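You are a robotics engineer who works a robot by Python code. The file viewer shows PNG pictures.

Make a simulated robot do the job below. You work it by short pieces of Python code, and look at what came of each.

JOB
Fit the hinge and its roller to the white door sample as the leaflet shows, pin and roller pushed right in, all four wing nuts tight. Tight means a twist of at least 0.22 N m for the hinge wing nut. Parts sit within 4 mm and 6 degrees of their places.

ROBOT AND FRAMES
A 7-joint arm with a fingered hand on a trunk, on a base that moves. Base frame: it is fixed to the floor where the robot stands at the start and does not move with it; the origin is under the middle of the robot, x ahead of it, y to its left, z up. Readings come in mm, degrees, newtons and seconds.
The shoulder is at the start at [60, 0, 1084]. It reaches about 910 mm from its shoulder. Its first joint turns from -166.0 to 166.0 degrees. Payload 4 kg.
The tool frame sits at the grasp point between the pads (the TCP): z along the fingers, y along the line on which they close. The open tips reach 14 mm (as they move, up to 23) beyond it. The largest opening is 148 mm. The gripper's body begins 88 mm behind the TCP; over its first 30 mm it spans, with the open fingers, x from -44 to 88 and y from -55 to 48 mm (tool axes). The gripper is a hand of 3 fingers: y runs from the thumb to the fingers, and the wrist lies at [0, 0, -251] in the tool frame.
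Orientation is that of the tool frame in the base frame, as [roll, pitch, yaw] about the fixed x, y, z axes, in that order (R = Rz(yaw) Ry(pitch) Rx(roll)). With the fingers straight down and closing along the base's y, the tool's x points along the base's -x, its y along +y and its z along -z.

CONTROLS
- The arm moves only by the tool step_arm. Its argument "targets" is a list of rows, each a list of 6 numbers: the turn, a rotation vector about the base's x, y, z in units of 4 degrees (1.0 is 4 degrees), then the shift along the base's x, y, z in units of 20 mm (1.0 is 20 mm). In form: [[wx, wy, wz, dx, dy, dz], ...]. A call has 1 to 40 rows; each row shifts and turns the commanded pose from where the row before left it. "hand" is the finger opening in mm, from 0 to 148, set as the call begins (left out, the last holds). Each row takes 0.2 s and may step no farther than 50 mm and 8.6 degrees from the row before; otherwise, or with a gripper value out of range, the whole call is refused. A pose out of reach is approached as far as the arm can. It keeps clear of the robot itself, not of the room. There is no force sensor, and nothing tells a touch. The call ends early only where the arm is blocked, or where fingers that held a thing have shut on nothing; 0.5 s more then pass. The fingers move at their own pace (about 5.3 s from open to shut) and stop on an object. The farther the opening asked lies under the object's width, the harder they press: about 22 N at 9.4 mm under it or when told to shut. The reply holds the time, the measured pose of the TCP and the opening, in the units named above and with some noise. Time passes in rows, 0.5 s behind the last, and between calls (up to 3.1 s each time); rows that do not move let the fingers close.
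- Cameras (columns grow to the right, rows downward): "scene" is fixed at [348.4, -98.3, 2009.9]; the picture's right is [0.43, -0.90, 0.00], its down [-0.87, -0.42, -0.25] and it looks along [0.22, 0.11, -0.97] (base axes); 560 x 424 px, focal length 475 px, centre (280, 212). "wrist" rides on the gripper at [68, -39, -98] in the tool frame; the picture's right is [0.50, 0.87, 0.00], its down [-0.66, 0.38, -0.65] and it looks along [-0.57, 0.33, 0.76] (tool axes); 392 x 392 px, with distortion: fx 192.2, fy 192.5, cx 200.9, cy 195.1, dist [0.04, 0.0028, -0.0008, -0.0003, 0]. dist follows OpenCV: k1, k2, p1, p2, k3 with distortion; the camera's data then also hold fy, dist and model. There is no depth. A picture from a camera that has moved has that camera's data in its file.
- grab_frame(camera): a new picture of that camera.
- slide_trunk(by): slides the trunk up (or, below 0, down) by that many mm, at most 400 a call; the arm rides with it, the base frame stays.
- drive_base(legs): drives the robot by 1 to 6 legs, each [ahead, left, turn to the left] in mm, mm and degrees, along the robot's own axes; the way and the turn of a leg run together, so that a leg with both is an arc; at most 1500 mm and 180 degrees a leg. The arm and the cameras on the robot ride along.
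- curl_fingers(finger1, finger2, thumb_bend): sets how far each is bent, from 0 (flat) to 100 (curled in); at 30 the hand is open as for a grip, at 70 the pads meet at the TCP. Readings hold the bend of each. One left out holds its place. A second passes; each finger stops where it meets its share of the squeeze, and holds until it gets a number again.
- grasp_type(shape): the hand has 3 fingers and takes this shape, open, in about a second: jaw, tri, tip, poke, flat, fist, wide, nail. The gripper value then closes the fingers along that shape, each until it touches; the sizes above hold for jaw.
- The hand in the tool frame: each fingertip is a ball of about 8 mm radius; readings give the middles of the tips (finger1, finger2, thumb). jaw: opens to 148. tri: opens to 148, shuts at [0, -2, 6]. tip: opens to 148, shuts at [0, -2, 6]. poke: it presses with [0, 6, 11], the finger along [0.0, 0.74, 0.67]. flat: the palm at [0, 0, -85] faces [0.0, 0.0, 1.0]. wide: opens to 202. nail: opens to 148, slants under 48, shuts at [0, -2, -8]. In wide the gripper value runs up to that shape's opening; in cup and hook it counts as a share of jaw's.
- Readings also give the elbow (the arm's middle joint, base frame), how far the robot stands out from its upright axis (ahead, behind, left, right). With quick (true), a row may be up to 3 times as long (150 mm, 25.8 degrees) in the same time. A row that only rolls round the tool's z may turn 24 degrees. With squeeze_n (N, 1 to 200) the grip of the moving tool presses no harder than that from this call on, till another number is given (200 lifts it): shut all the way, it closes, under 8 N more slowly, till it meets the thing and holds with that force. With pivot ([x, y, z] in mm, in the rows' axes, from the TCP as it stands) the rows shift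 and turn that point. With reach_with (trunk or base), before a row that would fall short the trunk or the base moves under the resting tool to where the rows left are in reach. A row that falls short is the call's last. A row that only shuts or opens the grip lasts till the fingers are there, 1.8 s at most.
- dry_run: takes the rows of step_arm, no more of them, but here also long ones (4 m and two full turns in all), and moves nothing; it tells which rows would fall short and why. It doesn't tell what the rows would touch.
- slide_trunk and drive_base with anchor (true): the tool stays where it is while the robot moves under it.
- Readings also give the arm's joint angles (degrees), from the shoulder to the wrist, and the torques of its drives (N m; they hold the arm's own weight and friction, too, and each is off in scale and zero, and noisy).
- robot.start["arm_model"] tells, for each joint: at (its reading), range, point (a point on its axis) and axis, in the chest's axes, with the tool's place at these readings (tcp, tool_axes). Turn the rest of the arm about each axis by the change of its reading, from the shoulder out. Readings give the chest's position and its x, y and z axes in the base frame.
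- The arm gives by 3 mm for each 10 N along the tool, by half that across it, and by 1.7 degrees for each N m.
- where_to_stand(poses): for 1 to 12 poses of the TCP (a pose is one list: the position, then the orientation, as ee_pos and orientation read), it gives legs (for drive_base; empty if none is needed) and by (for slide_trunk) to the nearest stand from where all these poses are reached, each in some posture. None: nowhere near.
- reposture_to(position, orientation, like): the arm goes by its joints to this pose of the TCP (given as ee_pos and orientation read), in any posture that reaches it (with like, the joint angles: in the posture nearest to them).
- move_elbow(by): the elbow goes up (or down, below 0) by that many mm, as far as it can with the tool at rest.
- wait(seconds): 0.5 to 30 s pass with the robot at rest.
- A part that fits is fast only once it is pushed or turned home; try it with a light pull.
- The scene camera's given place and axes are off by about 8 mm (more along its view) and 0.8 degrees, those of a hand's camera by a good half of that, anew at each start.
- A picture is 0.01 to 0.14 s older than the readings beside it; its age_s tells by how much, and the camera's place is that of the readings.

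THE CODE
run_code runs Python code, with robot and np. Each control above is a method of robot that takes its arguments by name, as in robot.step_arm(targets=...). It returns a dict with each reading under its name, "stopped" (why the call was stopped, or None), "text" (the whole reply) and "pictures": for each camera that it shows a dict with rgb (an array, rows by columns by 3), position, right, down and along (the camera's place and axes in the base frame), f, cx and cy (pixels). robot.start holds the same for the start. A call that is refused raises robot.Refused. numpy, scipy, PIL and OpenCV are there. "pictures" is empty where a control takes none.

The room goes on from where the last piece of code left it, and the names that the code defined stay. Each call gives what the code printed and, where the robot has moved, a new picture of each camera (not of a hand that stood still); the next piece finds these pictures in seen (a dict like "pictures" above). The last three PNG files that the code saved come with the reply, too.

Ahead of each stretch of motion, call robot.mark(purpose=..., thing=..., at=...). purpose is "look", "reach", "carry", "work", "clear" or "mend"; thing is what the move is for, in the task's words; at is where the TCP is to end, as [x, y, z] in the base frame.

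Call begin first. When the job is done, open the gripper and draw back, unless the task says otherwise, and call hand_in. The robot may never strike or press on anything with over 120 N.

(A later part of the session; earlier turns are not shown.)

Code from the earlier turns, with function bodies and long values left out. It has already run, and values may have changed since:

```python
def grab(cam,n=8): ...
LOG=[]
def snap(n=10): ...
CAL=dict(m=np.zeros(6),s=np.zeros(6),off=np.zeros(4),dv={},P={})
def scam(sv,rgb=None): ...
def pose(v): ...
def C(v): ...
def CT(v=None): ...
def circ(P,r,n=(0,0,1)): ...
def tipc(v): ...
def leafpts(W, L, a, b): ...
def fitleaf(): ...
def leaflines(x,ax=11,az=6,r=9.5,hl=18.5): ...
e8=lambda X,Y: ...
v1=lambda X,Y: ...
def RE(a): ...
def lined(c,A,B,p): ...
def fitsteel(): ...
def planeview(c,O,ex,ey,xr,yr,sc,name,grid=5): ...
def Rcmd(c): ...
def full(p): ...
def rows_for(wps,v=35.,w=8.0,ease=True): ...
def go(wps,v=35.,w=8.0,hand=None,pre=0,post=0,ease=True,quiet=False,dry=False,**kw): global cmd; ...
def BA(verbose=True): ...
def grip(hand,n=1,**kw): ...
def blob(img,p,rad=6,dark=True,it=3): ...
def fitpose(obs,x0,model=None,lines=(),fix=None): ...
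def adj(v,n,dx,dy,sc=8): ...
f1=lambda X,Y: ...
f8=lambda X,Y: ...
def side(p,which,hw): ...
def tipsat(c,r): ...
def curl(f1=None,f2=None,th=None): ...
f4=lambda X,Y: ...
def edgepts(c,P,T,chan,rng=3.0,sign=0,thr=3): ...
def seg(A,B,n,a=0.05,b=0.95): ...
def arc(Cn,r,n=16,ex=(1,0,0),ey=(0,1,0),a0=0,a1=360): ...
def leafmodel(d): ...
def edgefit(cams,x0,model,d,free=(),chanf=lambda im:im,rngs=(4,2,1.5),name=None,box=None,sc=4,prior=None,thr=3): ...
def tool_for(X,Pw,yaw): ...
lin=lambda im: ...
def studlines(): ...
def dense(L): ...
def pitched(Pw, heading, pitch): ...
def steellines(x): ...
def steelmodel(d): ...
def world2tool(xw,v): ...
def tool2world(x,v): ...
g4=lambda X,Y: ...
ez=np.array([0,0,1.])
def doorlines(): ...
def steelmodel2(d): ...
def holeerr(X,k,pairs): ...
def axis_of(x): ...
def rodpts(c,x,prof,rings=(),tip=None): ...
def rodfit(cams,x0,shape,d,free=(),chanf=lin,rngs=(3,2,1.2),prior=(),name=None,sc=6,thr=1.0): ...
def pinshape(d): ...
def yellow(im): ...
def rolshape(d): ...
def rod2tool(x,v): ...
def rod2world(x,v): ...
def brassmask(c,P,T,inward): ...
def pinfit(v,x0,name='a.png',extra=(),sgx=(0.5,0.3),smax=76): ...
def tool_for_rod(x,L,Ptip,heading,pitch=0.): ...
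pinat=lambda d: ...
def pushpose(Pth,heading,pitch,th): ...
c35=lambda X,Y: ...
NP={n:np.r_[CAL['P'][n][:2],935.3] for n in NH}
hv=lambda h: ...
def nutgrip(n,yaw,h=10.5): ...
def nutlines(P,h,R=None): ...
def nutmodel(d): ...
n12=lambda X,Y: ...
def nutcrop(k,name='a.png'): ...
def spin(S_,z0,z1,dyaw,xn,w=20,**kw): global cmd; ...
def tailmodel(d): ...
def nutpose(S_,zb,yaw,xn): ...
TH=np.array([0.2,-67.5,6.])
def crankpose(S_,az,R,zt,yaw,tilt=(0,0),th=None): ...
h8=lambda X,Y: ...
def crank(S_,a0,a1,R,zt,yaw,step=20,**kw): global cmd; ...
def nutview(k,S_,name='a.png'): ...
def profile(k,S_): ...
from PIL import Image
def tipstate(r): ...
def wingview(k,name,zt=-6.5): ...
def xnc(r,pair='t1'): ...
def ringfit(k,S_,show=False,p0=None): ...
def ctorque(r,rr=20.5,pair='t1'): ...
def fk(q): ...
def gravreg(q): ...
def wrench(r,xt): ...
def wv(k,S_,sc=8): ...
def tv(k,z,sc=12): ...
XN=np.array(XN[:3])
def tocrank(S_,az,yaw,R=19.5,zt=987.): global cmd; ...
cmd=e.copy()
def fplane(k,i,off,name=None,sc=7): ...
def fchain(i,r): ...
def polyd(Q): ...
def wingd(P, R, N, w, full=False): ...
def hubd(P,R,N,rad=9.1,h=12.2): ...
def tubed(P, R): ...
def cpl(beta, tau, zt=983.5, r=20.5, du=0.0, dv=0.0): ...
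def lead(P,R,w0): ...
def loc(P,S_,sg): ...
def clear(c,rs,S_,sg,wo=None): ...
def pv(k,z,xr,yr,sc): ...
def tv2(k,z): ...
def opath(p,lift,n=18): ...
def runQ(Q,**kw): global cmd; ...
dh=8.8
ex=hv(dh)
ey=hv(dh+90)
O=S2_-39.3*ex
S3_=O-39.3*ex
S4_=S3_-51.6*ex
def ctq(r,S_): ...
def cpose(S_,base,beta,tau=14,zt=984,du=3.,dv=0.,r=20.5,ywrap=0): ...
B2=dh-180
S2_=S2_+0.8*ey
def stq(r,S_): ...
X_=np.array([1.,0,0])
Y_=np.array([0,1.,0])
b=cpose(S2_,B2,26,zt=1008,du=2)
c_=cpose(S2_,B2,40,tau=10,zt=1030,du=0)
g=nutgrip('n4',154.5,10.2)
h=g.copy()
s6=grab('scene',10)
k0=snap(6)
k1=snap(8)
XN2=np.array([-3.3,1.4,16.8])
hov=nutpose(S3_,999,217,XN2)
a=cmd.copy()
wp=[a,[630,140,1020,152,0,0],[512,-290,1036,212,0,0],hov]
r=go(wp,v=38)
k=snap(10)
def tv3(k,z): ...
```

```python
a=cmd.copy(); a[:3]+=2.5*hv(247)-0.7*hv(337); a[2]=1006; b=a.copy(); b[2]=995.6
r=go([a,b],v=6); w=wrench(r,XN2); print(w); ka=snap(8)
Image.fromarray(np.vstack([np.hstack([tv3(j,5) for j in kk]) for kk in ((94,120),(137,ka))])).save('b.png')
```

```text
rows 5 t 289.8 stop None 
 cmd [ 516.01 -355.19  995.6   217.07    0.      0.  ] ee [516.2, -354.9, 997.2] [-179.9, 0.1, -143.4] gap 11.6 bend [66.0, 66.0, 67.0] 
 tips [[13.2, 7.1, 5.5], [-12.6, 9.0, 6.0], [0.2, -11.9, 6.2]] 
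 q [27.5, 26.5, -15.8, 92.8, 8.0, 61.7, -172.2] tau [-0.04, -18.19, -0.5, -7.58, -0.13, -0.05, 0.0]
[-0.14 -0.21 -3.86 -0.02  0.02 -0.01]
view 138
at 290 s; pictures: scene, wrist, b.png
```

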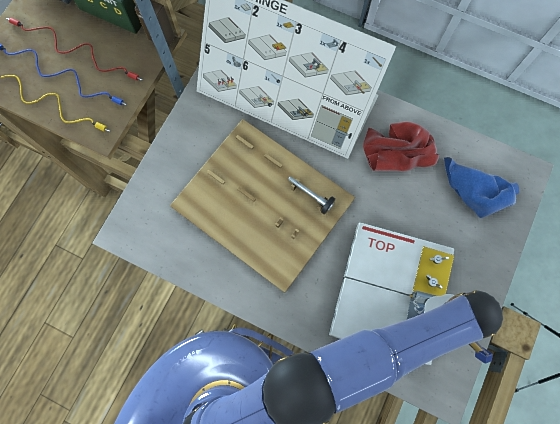

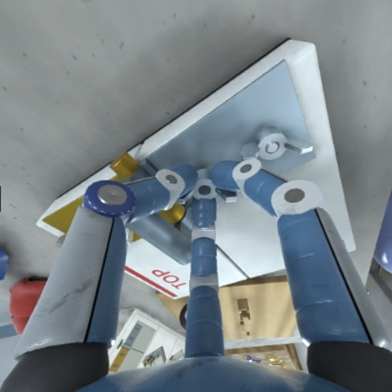

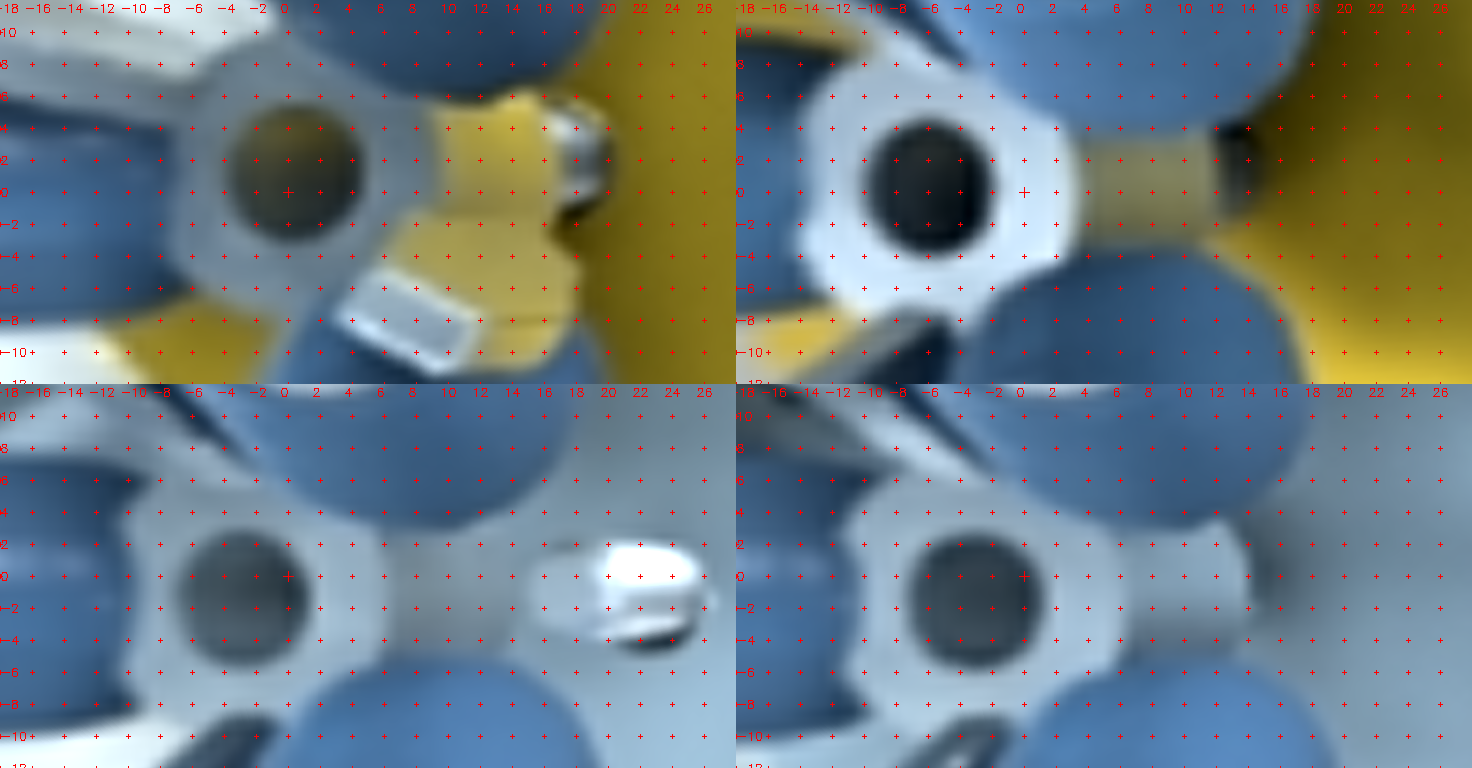

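```python
def enh(im): 
    g=np.float32(im); lo,hi=np.percentile(g,2),np.percentile(g,92); return np.uint8(np.clip((g-lo)/(hi-lo)*255,0,255))
c=dict(CT(138)); c['rgb']=(c['rgb']-60)*3.2
planeview(c,np.array([0,0,5]),np.array([.866,-.5,0]),np.array([-.5,-.866,0]),(-14,24),(-10,10),30,'a.png',2)
Image.fromarray(np.vstack([planeview(C(j),S3_+ez*17,ex,ey,(-85,45),(-45,25),8,None,5) for j in (137,138)])).save('b.png')
for j in (137,138): print(ringfit(j,S3_-54.2*ex-2.5*ey)[1])
```

```text
[ 0.05 -0.83 -0.03  4.13  3.02  0.56]
[ 1.34 -0.99 -1.1   4.33  3.04  0.47]
at 290 s; pictures: a.png, b.png
```

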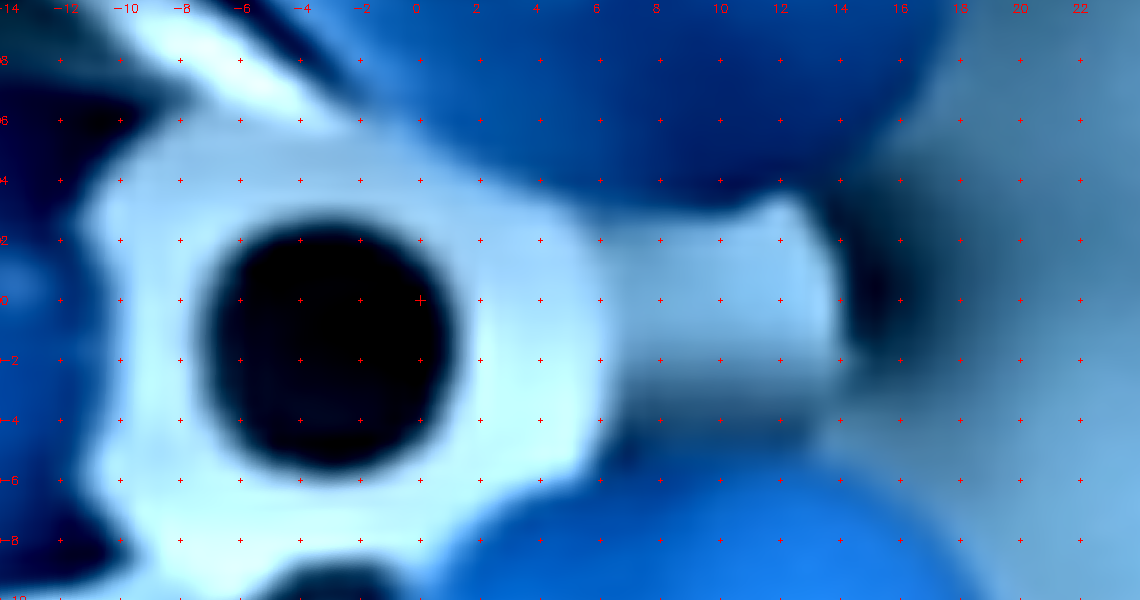

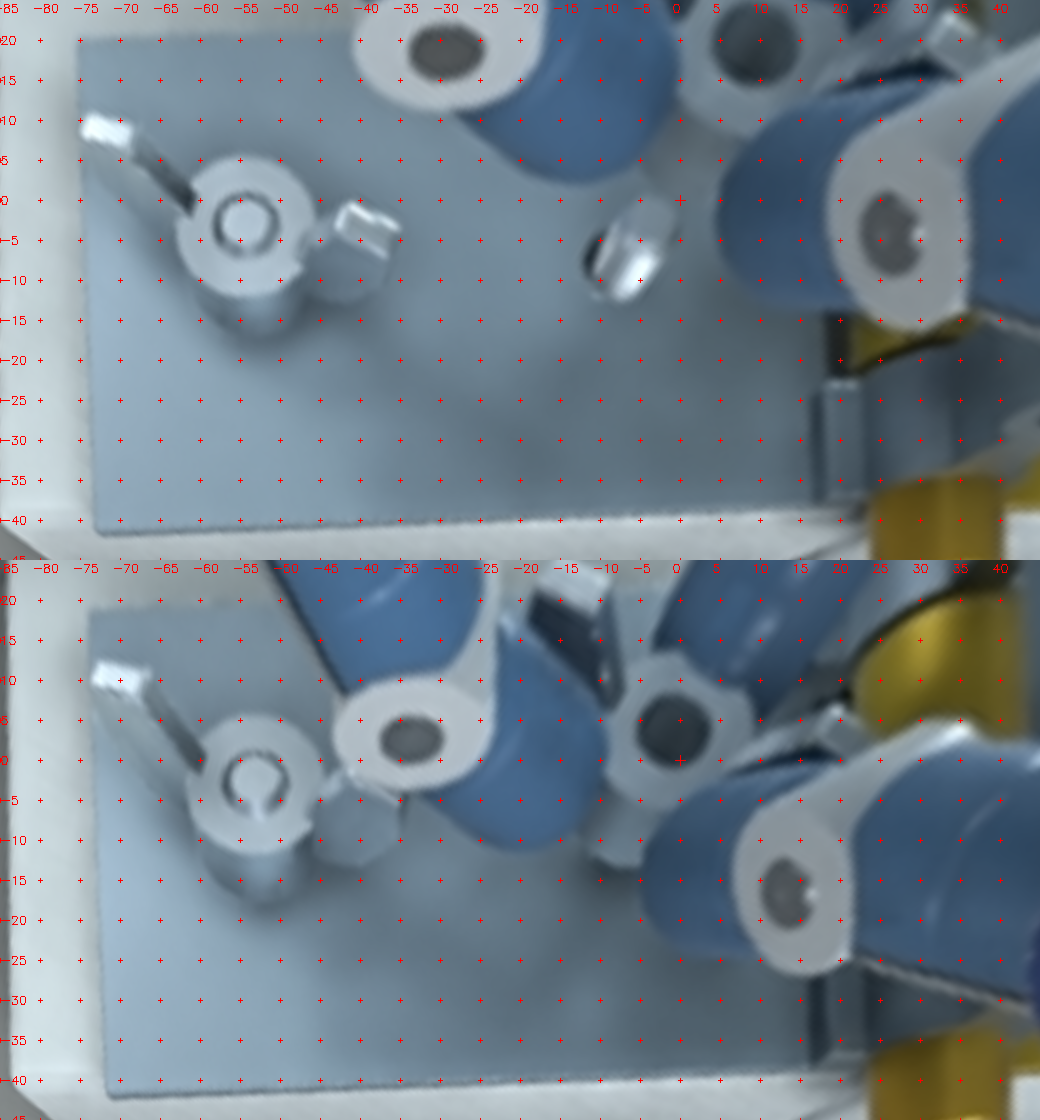

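```python
a=cmd.copy(); a[:3]+=-1.9*hv(247)+1.3*hv(337); a[2]=996.3; b=a.copy(); b[2]=993.2
r=go([a,b],v=2.5); w=wrench(r,XN2); print(w); ka=snap(8); k=ka
if w[2]>-3.5:
    a=cmd.copy(); a[2]=988.8; b=a.copy(); b[2]=988.5; b[3]-=2
    r=go([a,b],v=3,w=6); print(wrench(r,XN2)); k=snap(8)
Image.fromarray(np.vstack([np.hstack([tv3(j,5) for j in kk]) for kk in ((138,121),(ka,k))])).save('b.png')
```

```text
rows 3 t 290.8 stop None 
 cmd [ 517.95 -353.95  993.2   217.07    0.      0.  ] ee [517.0, -355.2, 996.5] [-179.8, 0.1, -143.4] gap 12.1 bend [66.0, 67.0, 67.0] 
 tips [[12.9, 6.9, 6.9], [-12.0, 8.5, 4.8], [0.1, -12.1, 4.2]] 
 q [29.6, 26.4, -12.6, 92.7, 6.4, 61.4, -170.7] tau [-2.04, -14.71, 0.79, -6.24, 0.85, -0.21, -0.01]
[  2.93   1.94 -10.32   0.01  -0.    -0.01]
view 139
at 291 s; pictures: scene, wrist, b.png
```

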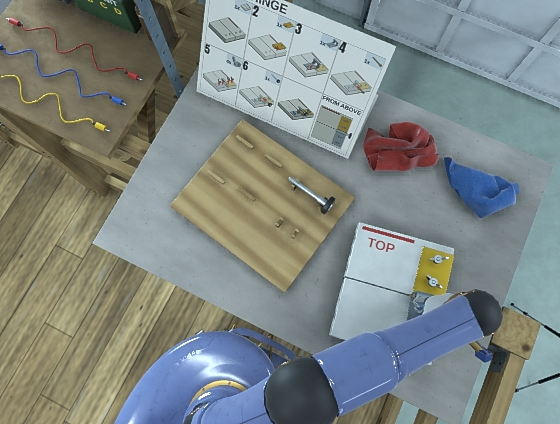

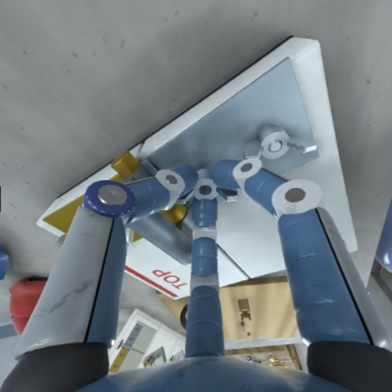

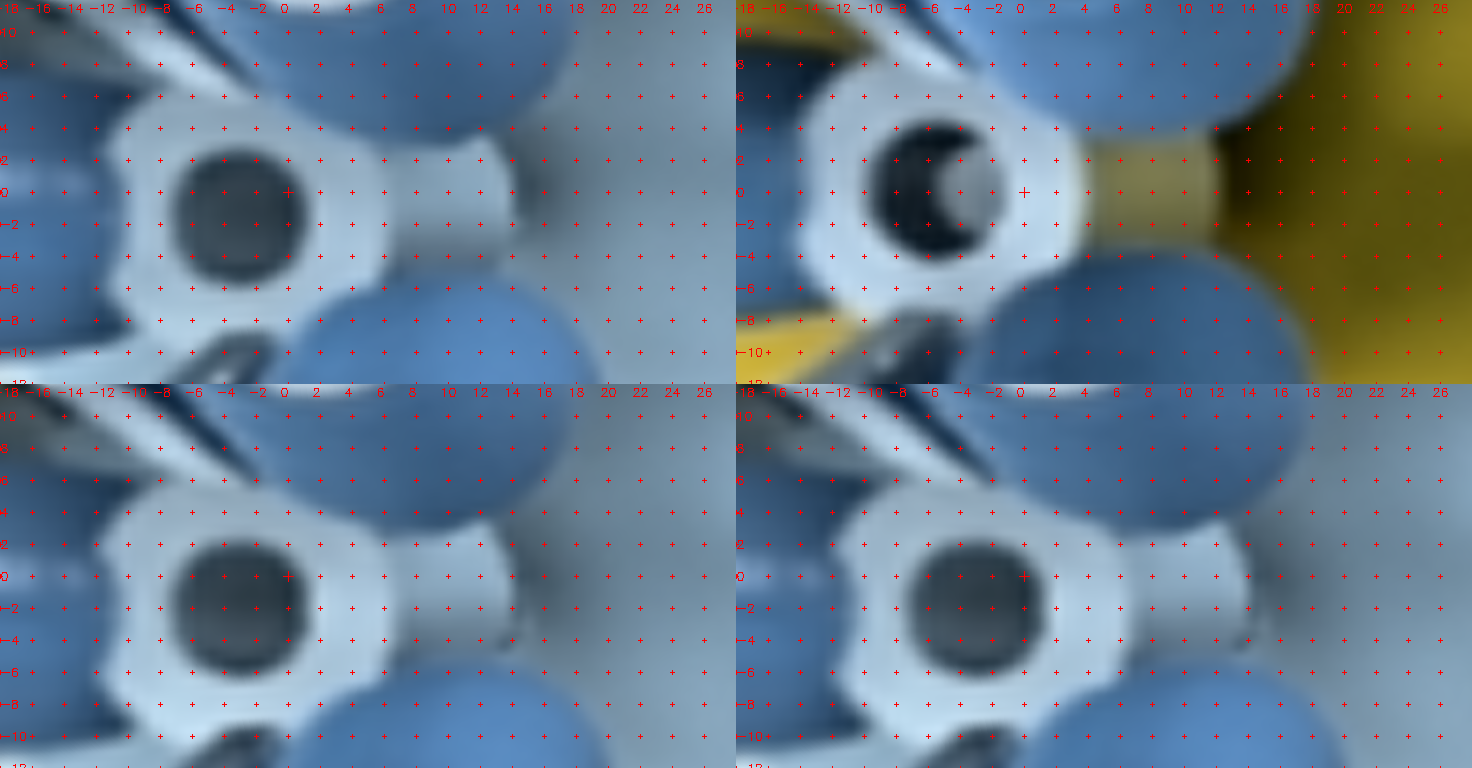

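```python
robot.mark(purpose="mend",thing="fourth wing nut on the near inner stud",at=[float(cmd[0]),float(cmd[1]),988.5])
a=cmd.copy(); a[2]=999
r=go([a],v=4); print(wrench(r,XN2)); k=snap(12)
def tv4(k):
    c=dict(CT(k)); c['rgb']=(c['rgb']-55)*2.6
    return planeview(c,np.array([0,0,5]),np.array([.866,-.5,0]),np.array([-.5,-.866,0]),(-14,28),(-9,7),24,None,2)
Image.fromarray(np.vstack([tv4(j) for j in (137,139,k)])).save('a.png')
for j in (137,138,139,k): print(ringfit(j,S3_-53.2*ex-3.2*ey)[1])
```

```text
rows 2 t 291.7 stop None 
 cmd [ 517.95 -353.95  999.    217.07    0.      0.  ] ee [518.8, -354.7, 999.2] [-179.7, 0.1, -143.4] gap 12.0 bend [66.0, 66.0, 67.0] 
 tips [[12.9, 6.9, 6.9], [-11.7, 8.4, 6.0], [0.1, -12.1, 4.2]] 
 q [29.6, 26.2, -12.5, 92.5, 6.3, 61.8, -170.7] tau [0.2, -20.89, -0.86, -8.62, 0.06, -0.08, -0.02]
[ 0.02 -0.08  0.44  0.01 -0.01 -0.  ]
view 140
[-1.05 -0.29 -0.03  4.13  3.02  0.56]
[0.03 0.18 0.25 4.06 3.15 0.71]
[ 0.36 -0.21  0.11  3.98  3.07  0.67]
[-0.2   0.59 -1.06  4.37  3.08  0.41]
at 292 s; pictures: scene, wrist, a.png
```

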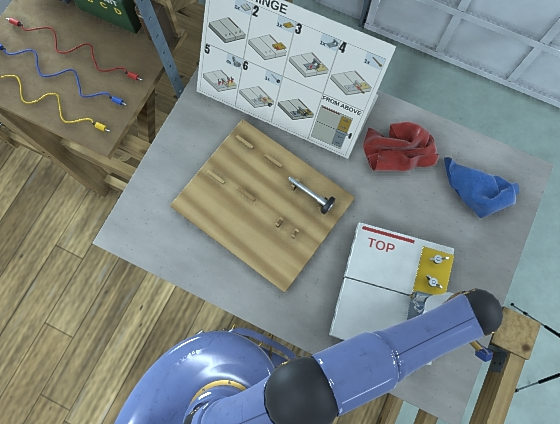

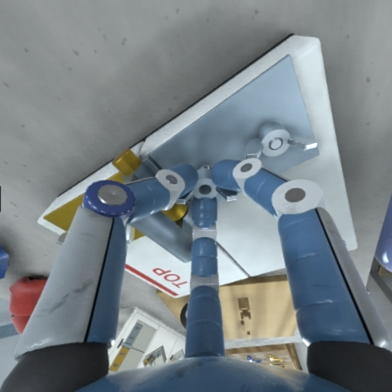

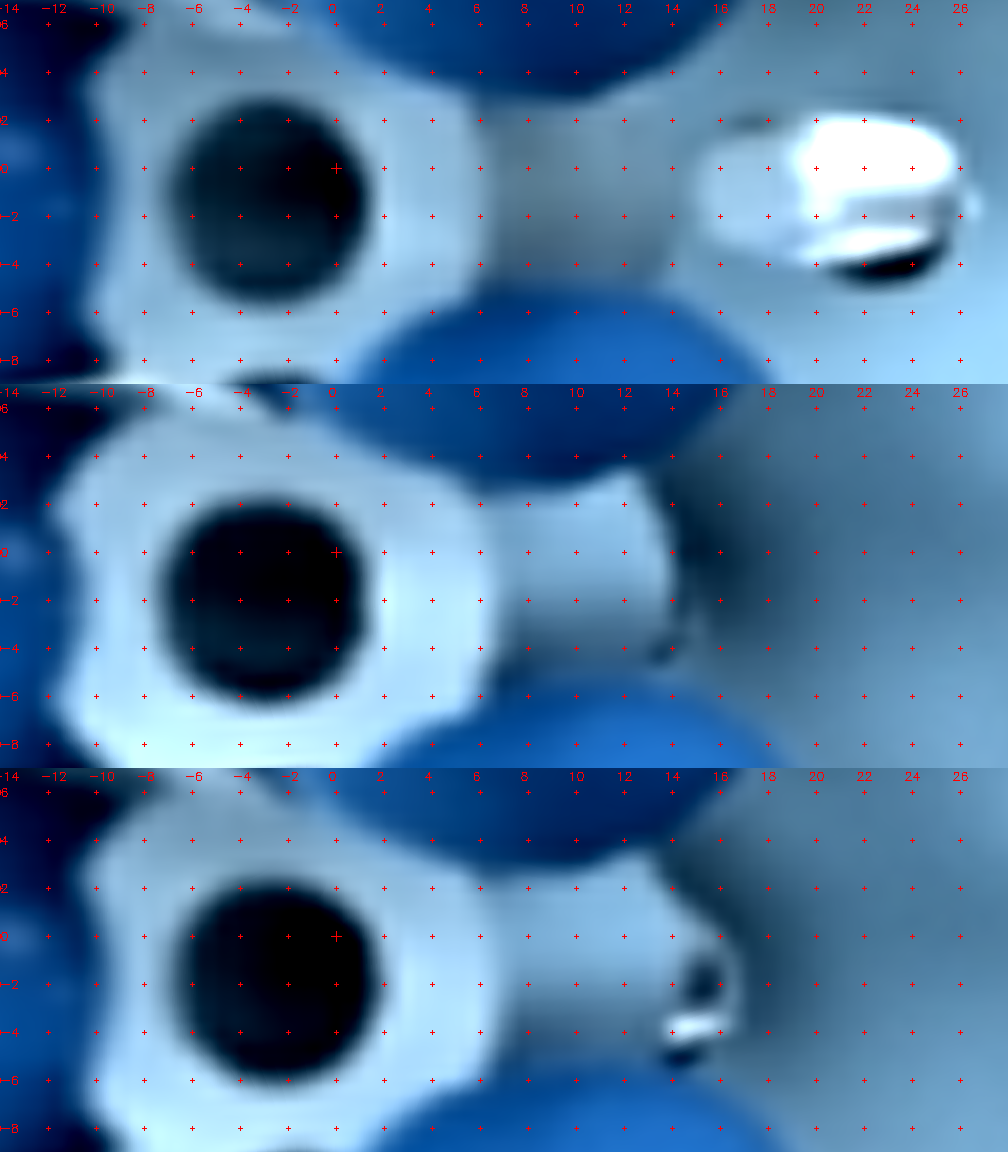

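```python
a=cmd.copy(); a[:3]+=-1.4*hv(247); b=a.copy(); b[2]=994.2
r=go([a,b],v=2.5); w=wrench(r,XN2); print(w); ka=snap(8); k=ka
if w[2]>-3.5:
    a=cmd.copy(); a[2]=989.2; b=a.copy(); b[2]=988.9; b[3]-=2
    r=go([a,b],v=3,w=6); print(wrench(r,XN2)); k=snap(8)
Image.fromarray(np.vstack([np.hstack([tv3(j,5) for j in kk]) for kk in ((140,121),(ka,k))])).save('b.png')
```

```text
rows 3 t 292.8 stop None 
 cmd [ 518.5  -352.66  994.2   217.07    0.      0.  ] ee [518.2, -351.6, 994.2] [-179.7, 0.1, -143.4] gap 10.4 bend [66.0, 66.0, 67.0] 
 tips [[12.8, 7.9, 6.6], [-12.9, 8.5, 6.2], [-0.6, -12.2, 6.0]] 
 q [29.5, 26.4, -12.4, 93.2, 6.3, 60.9, -170.4] tau [-0.68, -21.07, -0.37, -8.89, -0.04, -0.04, 0.0]
[ 0.05  0.14  1.24 -0.03  0.02 -0.01]
view 141
rows 3 t 293.9 stop None 
 cmd [ 518.5  -352.66  988.9   215.07    0.      0.  ] ee [520.0, -353.4, 990.5] [-179.9, 0.0, -144.8] gap 11.0 bend [66.0, 66.0, 67.0] 
 tips [[11.9, 9.0, 6.6], [-12.9, 8.5, 6.2], [-0.4, -12.2, 5.2]] 
 q [29.4, 26.8, -12.6, 93.2, 6.4, 60.6, -169.2] tau [-0.06, -19.62, -0.3, -8.08, 0.26, -0.21, -0.02]
[ 1.04  0.22 -2.2   0.01 -0.01 -0.  ]
view 142
at 294 s; pictures: scene, wrist, b.png
```

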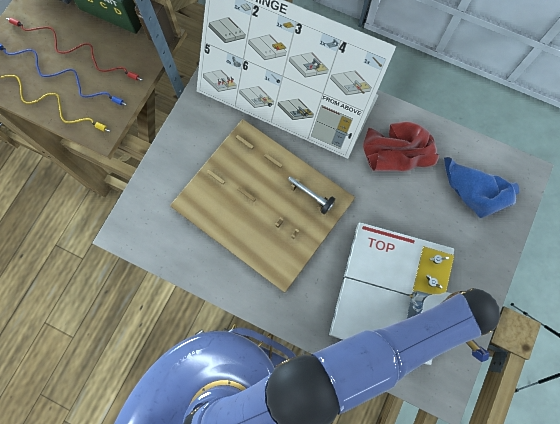

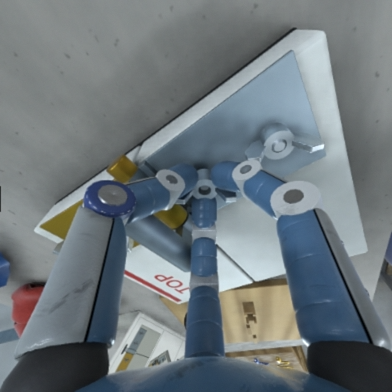

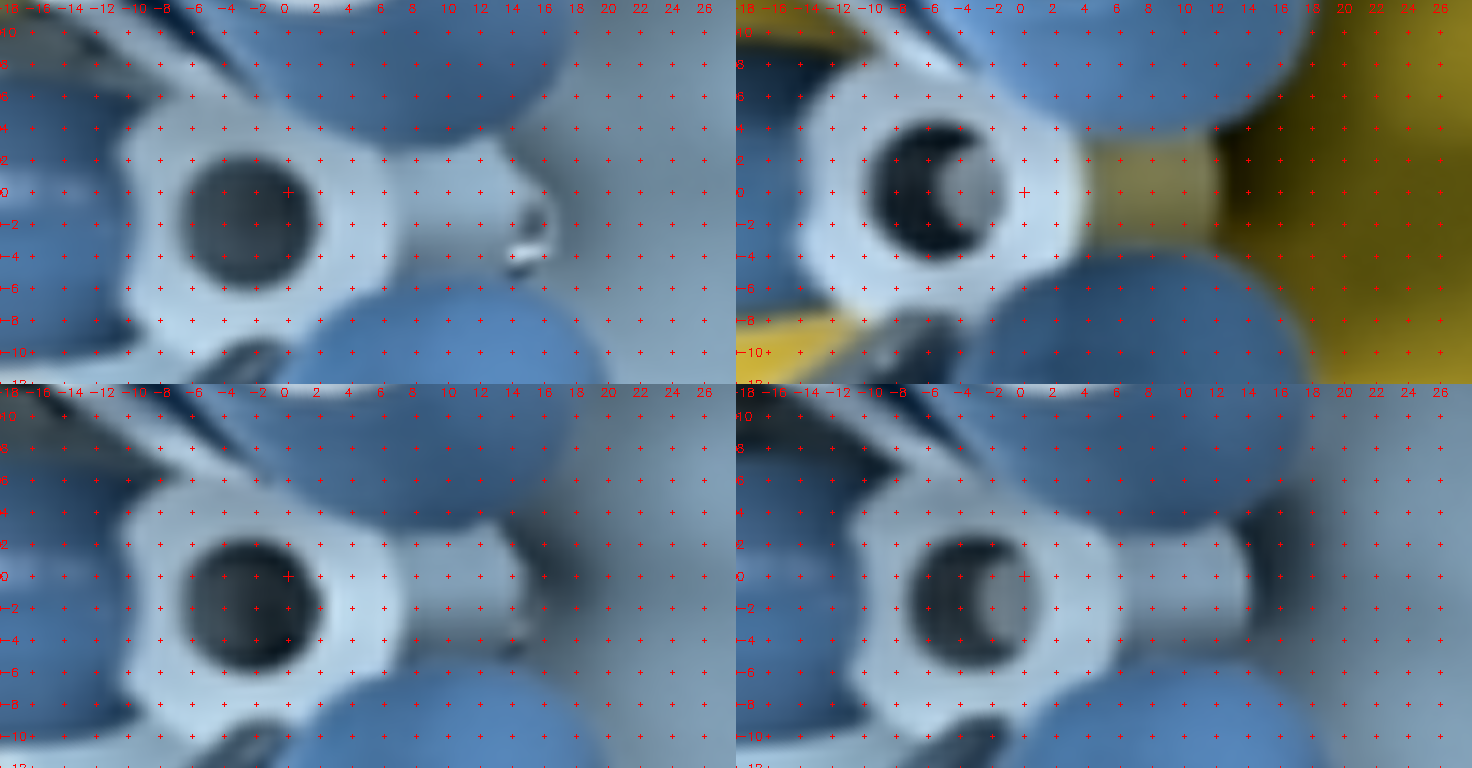

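```python
S3_=np.array([517.8,-350.7,967.]); S4_=S3_-51.5*ex
NUTS=[(np.r_[S4_[:2],971.2],dh-22),(np.r_[S2_[:2],971.2],dh+64)]
p=crankpose(S3_,275,19,986.5,190); h=p.copy(); h[2]=1019; a=cmd.copy(); a[2]=1016
print(np.min([clear(a_+(b_-a_)*u,[16,19,18],S3_,1) for a_,b_ in ((cmd,a),(a,h)) for u in np.linspace(0,1,11)],0).tolist())
print(np.min([clear(h,[20.5,20.5,r_],S3_,1) for r_ in range(18,70,5)],0).tolist())
print(np.min([clear(crankpose(S3_,a_,18.7,986.3,190),[20.5,20.5,68],S3_,1) for a_ in range(0,360,10)],0).tolist())
robot.mark(purpose="work",thing="wing nut on the near inner stud",at=[float(x) for x in p[:3]])
r=curl(66,64,64.5); print(wrench(r,XN2))
r=go([a,h],v=14,w=8)
r=curl(63.4,63.4,38)
r=go([p],v=10); k=snap(8); print(ringfit(k,S3_),wrench(r,TH)); nutview(k,S3_,'a.png')
```

```text
[[37.2, 2.9, 79.3], [-0.0, 39.8, 52.2], [4.6, 33.8, 50.9]]
[[48.0, 56.0, 103.4], [21.2, 74.9, 76.1], [23.4, 29.1, 66.9]]
[[32.4, 48.0, 90.2], [9.2, 67.5, 63.6], [2.4, 6.2, 45.2]]
rows None t 294.8 stop None 
 cmd [ 518.5  -352.66  988.9   215.07    0.      0.  ] ee [519.5, -353.4, 990.4] [-179.9, 0.1, -144.8] gap 14.0 bend [66.0, 64.0, 64.0] 
 tips [[13.5, 7.5, 5.9], [-14.8, 10.8, 5.9], [-0.2, -18.1, 5.9]] 
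 q [29.5, 26.8, -12.6, 93.3, 6.5, 60.6, -169.3] tau [-0.51, -19.02, -0.17, -8.09, 0.36, -0.29, 0.0]
[ 1.59  0.3  -2.98  0.01 -0.01 -0.02]
rows 7 t 296.7 stop None 
 cmd [ 507.62 -303.17 1019.    190.07    0.      0.  ] ee [508.3, -302.8, 1020.6] [179.8, 0.2, -170.2] gap 15.8 bend [65.0, 64.0, 64.0] 
 tips [[14.8, 8.0, 5.6], [-15.8, 10.6, 6.0], [0.2, -19.0, 5.8]] 
 q [21.7, 18.9, -16.1, 99.9, 6.1, 62.1, -139.8] tau [0.41, -17.27, -0.29, -9.05, 0.14, 0.06, -0.05]
rows None t 297.9 stop None 
 cmd [ 507.62 -303.17 1019.    190.07    0.      0.  ] ee [508.5, -302.8, 1020.2] [179.8, 0.2, -170.0] gap 43.7 bend [63.0, 63.0, 56.0] 
 tips [[17.8, 9.3, 5.9], [-18.4, 10.8, 5.4], [0.1, -44.6, 11.2]] 
 q [21.8, 19.0, -16.0, 99.7, 6.2, 62.2, -140.0] tau [-0.52, -17.31, -0.64, -9.08, 0.03, 0.0, -0.02]
rows 4 t 299.2 stop None 
 cmd [ 507.62 -303.17  992.56  190.07    0.      0.  ] ee [507.3, -303.5, 991.6] [179.8, 0.2, -170.0] gap 66.4 bend [63.0, 63.0, 42.0] 
 tips [[17.8, 9.3, 5.9], [-18.4, 10.8, 5.4], [-0.2, -69.6, 6.9]] 
 q [22.3, 21.0, -15.5, 102.1, 6.9, 57.9, -140.6] tau [-0.36, -18.85, -0.72, -8.36, 0.0, -0.06, -0.01]
view 143
(np.float64(0.20494815979705042), array([ 1.57, -0.11,  4.25,  4.36,  3.08,  0.56]), array([126.1 ,  39.59,  70.67])) [-0.02  0.15  0.81 -0.01 -0.   -0.01]
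slope [ 0.67 -0.05]
at 299 s; pictures: scene, wrist, a.png
```

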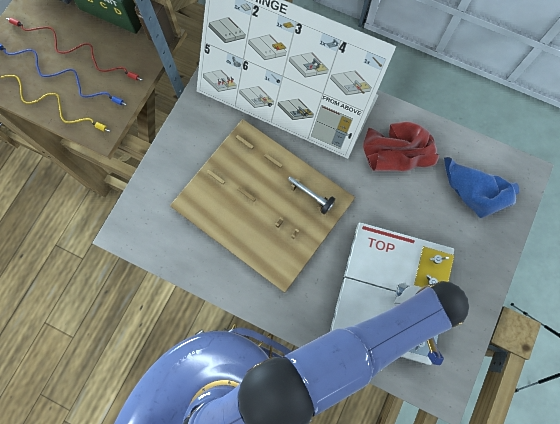

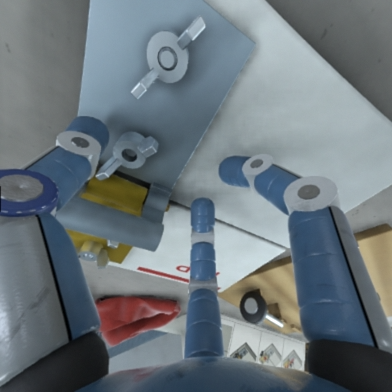

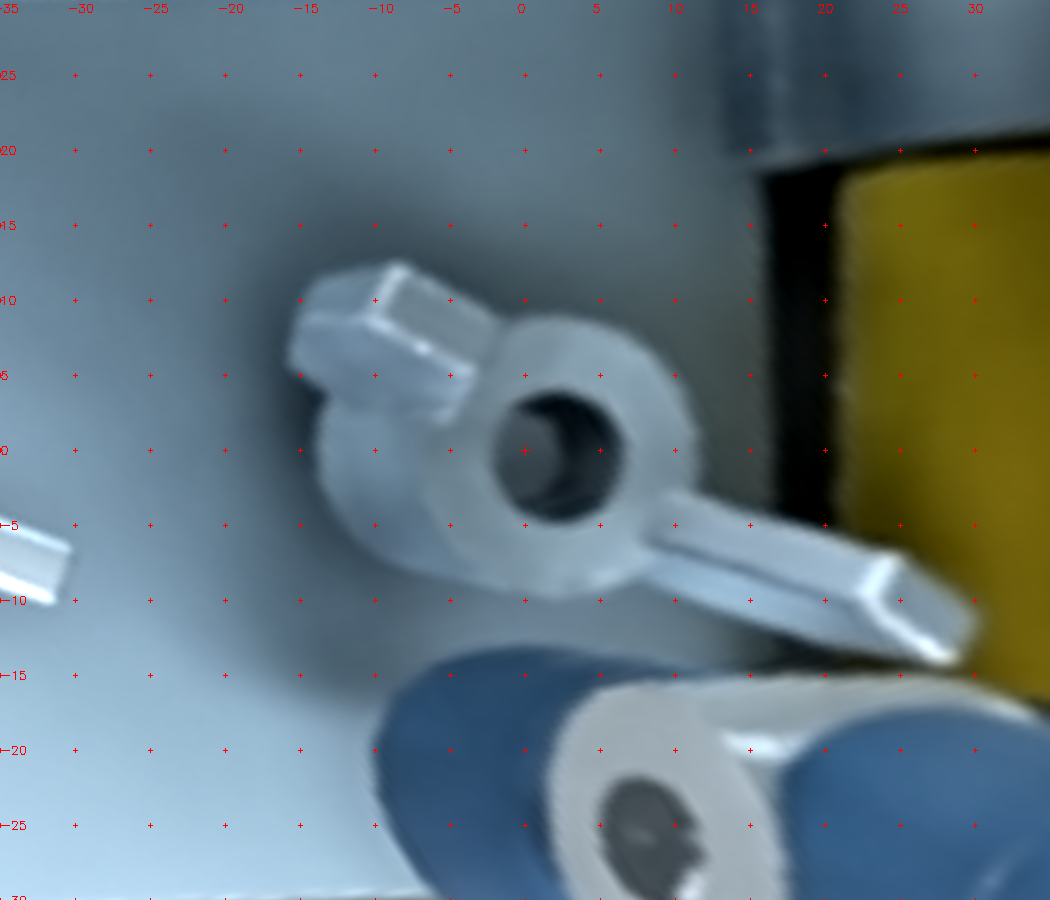

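```python
k=snap(8); Image.fromarray(np.hstack([fplane(j,2,9,sc=5) for j in (97,143,k)])).save('a.png')
```

```text
view 144
at 299 s; pictures: a.png
```

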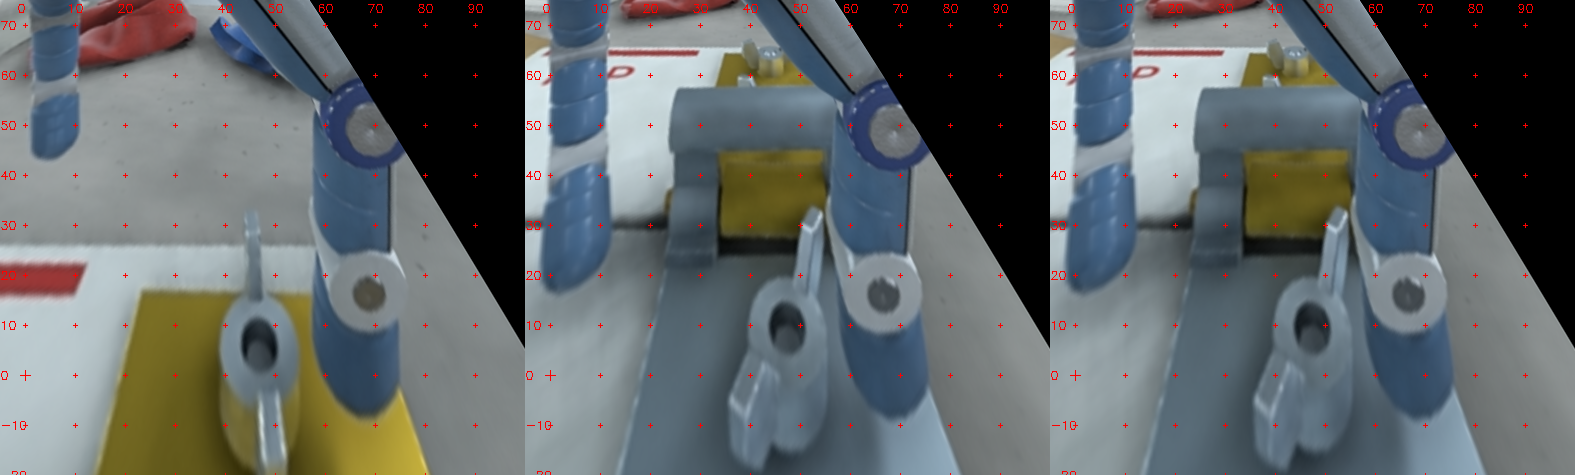

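```python
S3c=S3_-0.2*ex
crank(S3c,275,-685,18.7,986.3,190,step=24); k=snap(8); t=ctq(LOG[-1],S3c); rf=ringfit(k,S3_); print(rf,t); ks=[k]
if np.hypot(*t[2][:2])<4 and 0.8<rf[1][2]<1.9:
    crank(S3c,-685,-1288,18.7,986.3,190,step=24); k=snap(8); t=ctq(LOG[-1],S3c); rf=ringfit(k,S3_); print(rf,t); ks.append(k)
Image.fromarray(np.hstack([wv(k,S3_,10) for k in ks[-3:]])).save('a.png')
```

```text
rows 40 t 307.7 stop None 
 cmd [ 521.09 -273.55  992.36  190.07    0.      0.  ] ee [521.6, -273.4, 992.8] [179.7, -0.1, -170.3] gap 63.4 bend [63.0, 63.0, 44.0] 
 tips [[17.8, 9.3, 5.9], [-18.4, 10.8, 5.4], [-1.1, -66.3, 7.2]] 
 q [20.6, 20.1, -12.2, 103.1, 5.1, 57.6, -134.8] tau [1.15, -17.15, -0.86, -9.86, -0.23, -0.43, -0.09]
view 145
(np.float64(0.15428179210349577), array([-0.47, -0.04,  0.84,  4.13,  3.13,  0.6 ]), array([200.05,  16.04, 197.34])) (1.9, 0.031, array([ 0.93, -1.76,  0.92]))
rows 26 t 313.3 stop None 
 cmd [ 489.26 -275.5   992.36  190.07    0.      0.  ] ee [489.7, -276.2, 993.4] [179.9, 0.0, -170.3] gap 69.0 bend [63.0, 63.0, 42.0] 
 tips [[17.8, 9.3, 5.9], [-18.4, 10.8, 5.4], [0.0, -72.0, 6.5]] 
 q [20.8, 16.2, -14.4, 109.0, 4.9, 55.5, -137.3] tau [-1.8, -16.03, 0.96, -7.87, 0.77, 0.28, -0.07]
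view 146
(np.float64(0.3065881427571542), array([-7.22,  0.39, -0.98,  4.24,  3.11,  0.59]), array([138.2 , 108.69,  75.5 ])) (3.1, 0.051, array([ 1.33,  3.53, -0.13]))
at 313 s; pictures: scene, wrist, a.png
```

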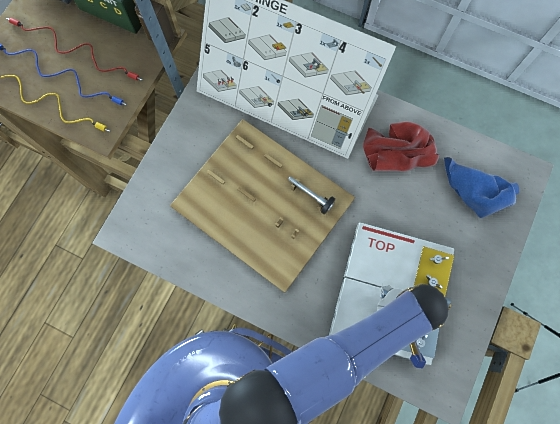

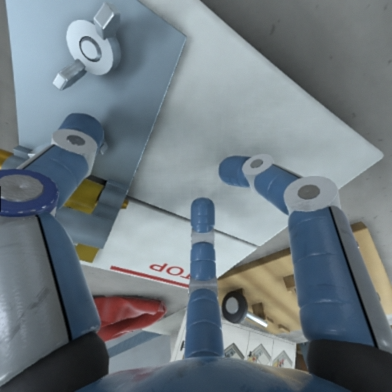

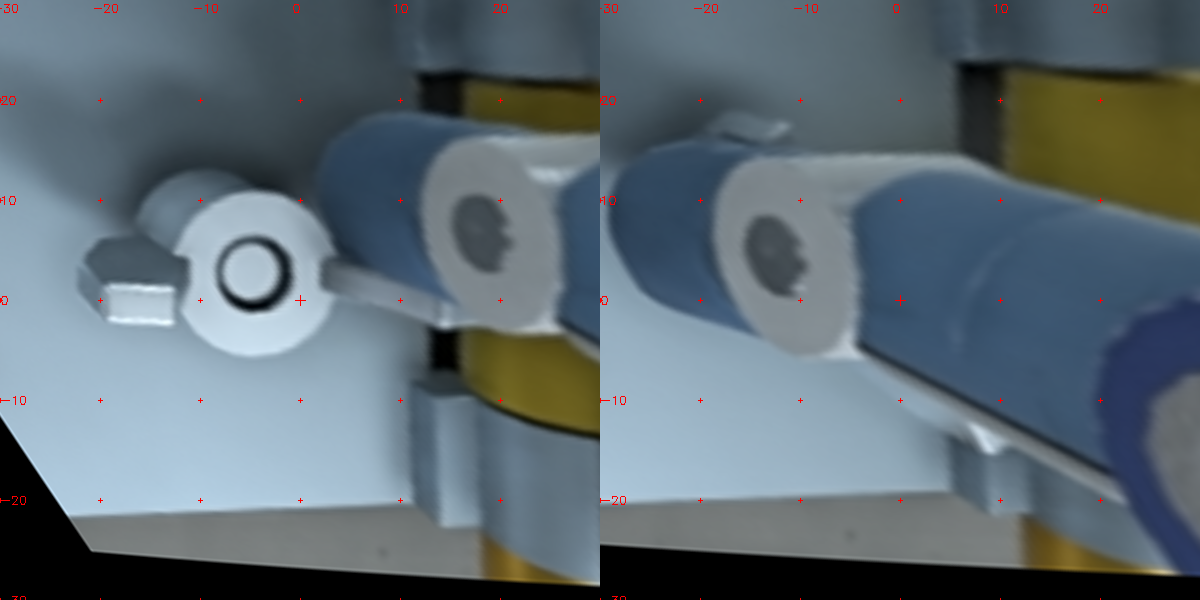

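```python
crank(S3c,-1288,-1315,18.7,986.3,190,step=14); k=snap(8); t=ctq(LOG[-1],S3c); print(t); Image.fromarray(wv(k,S3_,12)).save('a.png')
```

```text
rows 2 t 314.2 stop None 
 cmd [ 495.04 -268.96  992.36  190.07    0.      0.  ] ee [492.4, -270.3, 992.5] [179.8, -0.2, -171.0] gap 69.8 bend [63.0, 63.0, 38.0] 
 tips [[17.8, 9.3, 5.9], [-18.4, 10.8, 5.4], [-0.2, -73.2, 6.2]] 
 q [20.0, 16.3, -14.2, 108.8, 4.7, 55.7, -135.5] tau [-5.26, -16.84, 3.08, -10.58, 1.74, -0.3, -0.43]
view 147
(7.1, 0.118, array([6.3 , 7.28, 3.57]))
at 314 s; pictures: scene, wrist, a.png
```

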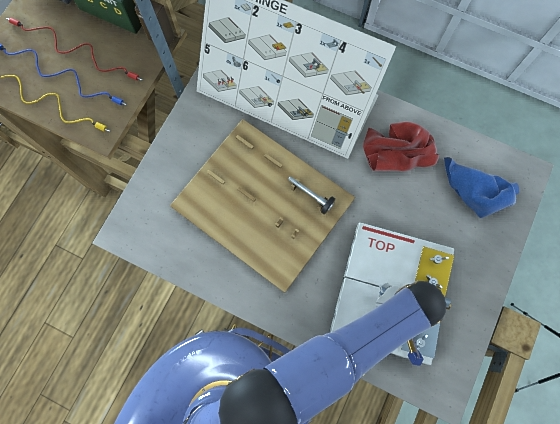

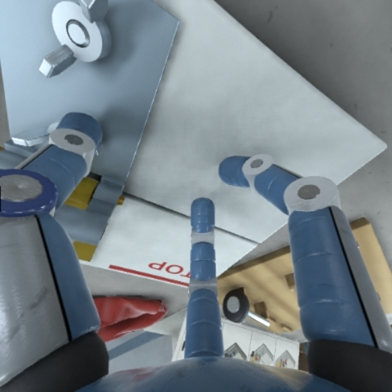

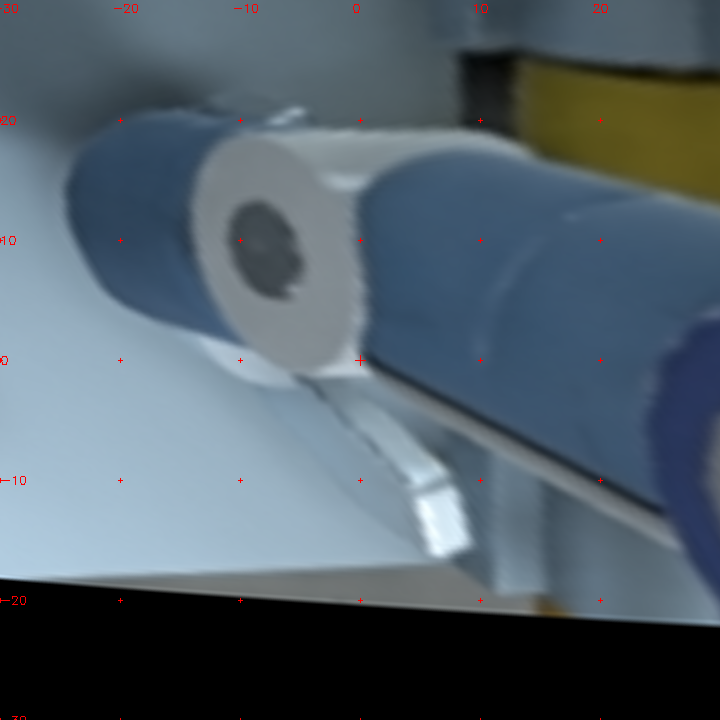

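```python
N3=np.r_[S3_[:2],971.2]
for tau in (14,18):
  for beta in (56,60,63):
    for du in (1,2.5):
        c=cpose(S3_,dh,beta,tau,zt=984.5,du=du); cc=c+CAL['off']; g=[]
        for i in (2,0):
            P,Rr=fchain(i,20.5); g.append(round(float(wingd(P@Rcmd(cc).T+cc[:3],Rr,N3,dh+111)),1))
        print(tau,beta,du,'wing gaps',g,clear(c,(20.5,68,20.5),S3_+1.5*ex,1).tolist())
a=crankpose(S3c,150,19.5,988,190); b=crankpose(S3c,152,20,1013,190)
go([a,b,cpose(S3_,dh,60,16,zt=1009,du=1.5),cpose(S3_,dh,60,16,zt=984,du=1.5)],v=12,w=4,dry=True)
```

```text
14 56 1 wing gaps [-0.6, -0.6] [[38.1, 8.6, 78.7], [16.5, 94.2, 56.0], [3.4, 40.0, 46.1]]
14 56 2.5 wing gaps [0.6, -1.8] [[37.2, 9.9, 78.0], [17.4, 95.6, 56.3], [2.6, 40.8, 45.2]]
14 60 1 wing gaps [0.8, 0.4] [[38.8, 7.0, 79.3], [18.6, 92.9, 61.2], [1.3, 40.5, 44.7]]
14 60 2.5 wing gaps [1.9, -0.7] [[38.0, 8.3, 78.7], [19.6, 94.3, 61.6], [0.6, 41.2, 43.8]]
14 63 1 wing gaps [1.8, 1.2] [[39.2, 5.8, 79.7], [20.5, 91.9, 65.1], [-0.3, 40.9, 43.4]]
14 63 2.5 wing gaps [2.9, 0.1] [[38.6, 7.1, 79.1], [21.4, 93.3, 65.5], [-0.9, 41.5, 42.6]]
18 56 1 wing gaps [-1.1, -0.6] [[38.1, 7.2, 78.7], [17.0, 93.2, 56.9], [4.2, 40.0, 46.6]]
18 56 2.5 wing gaps [-0.0, -1.8] [[37.2, 8.3, 78.0], [18.2, 94.6, 57.1], [3.3, 40.8, 45.7]]
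18 60 1 wing gaps [0.3, 0.4] [[38.8, 5.7, 79.3], [19.7, 92.0, 61.9], [1.8, 40.5, 45.2]]
18 60 2.5 wing gaps [1.3, -0.7] [[38.0, 6.8, 78.7], [20.9, 93.4, 62.2], [1.1, 41.2, 44.3]]
18 63 1 wing gaps [1.3, 1.2] [[39.2, 4.6, 79.7], [21.8, 91.0, 65.6], [0.1, 40.9, 44.0]]
18 63 2.5 wing gaps [2.3, 0.1] [[38.6, 5.8, 79.1], [23.0, 92.4, 66.0], [-0.6, 41.5, 43.1]]
16 every row is in reach
fingertips at the last pose, as now bent (base frame): [[502.0, -343.0, 984.0], [529.0, -321.0, 993.0], [568.0, -396.0, 977.0]]
at 314 s; pictures: scene, wrist
```

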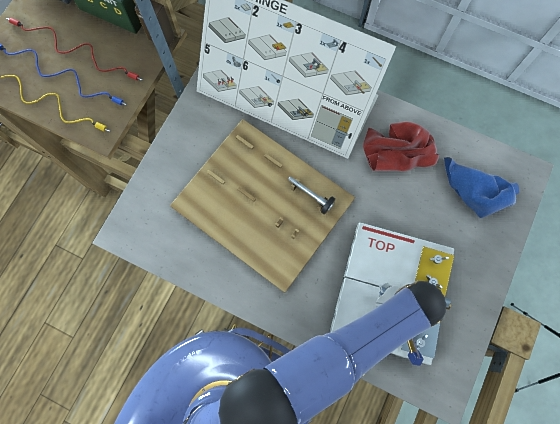

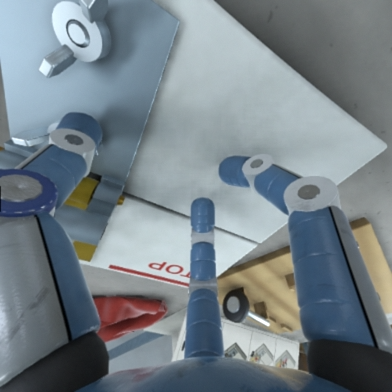

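```python
r=go([a,b],v=10); ka=snap(6)
curl(f2=38,th=63.4)
h=cpose(S3_,dh,59,14,zt=1009,du=1)
r=go([h],v=12,w=4); k=snap(8); Image.fromarray(np.hstack([wv(j,S3_,10) for j in (ka,k)])).save('a.png')
```

```text
rows 5 t 315.5 stop None 
 cmd [ 488.11 -274.89 1019.06  190.07    0.      0.  ] ee [487.3, -274.4, 1019.1] [179.9, 0.0, -170.0] gap 66.3 bend [63.0, 63.0, 44.0] 
 tips [[17.8, 9.3, 5.9], [-18.4, 10.8, 5.4], [-0.1, -68.6, 5.9]] 
 q [20.7, 13.9, -14.3, 107.1, 4.1, 59.6, -136.7] tau [0.43, -15.7, -0.38, -9.07, 0.03, 0.05, -0.04]
view 148
rows None t 316.7 stop None 
 cmd [ 488.11 -274.89 1019.06  190.07    0.      0.  ] ee [487.4, -274.5, 1018.9] [179.8, 0.0, -170.0] gap 32.5 bend [63.0, 52.0, 58.0] 
 tips [[17.8, 9.3, 5.9], [-35.4, 19.7, 10.3], [0.0, -34.1, 8.0]] 
 q [20.7, 13.9, -14.3, 107.0, 4.1, 59.7, -136.7] tau [-0.09, -15.83, -0.31, -8.75, 0.04, -0.02, -0.02]
rows 10 t 319.2 stop None 
 cmd [ 521.08 -341.96 1017.36  217.87   12.96   -5.29] ee [520.8, -342.5, 1019.0] [172.8, 12.2, -143.0] gap 21.4 bend [63.0, 38.0, 63.0] 
 tips [[17.8, 9.3, 5.9], [-58.3, 33.3, 6.3], [0.1, -21.3, 5.3]] 
 q [53.9, 28.3, 13.4, 87.3, 7.4, 70.1, -172.5] tau [-0.5, -21.34, 0.7, -8.6, 0.44, 0.0, -0.06]
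view 149
at 319 s; pictures: scene, wrist, a.png
```

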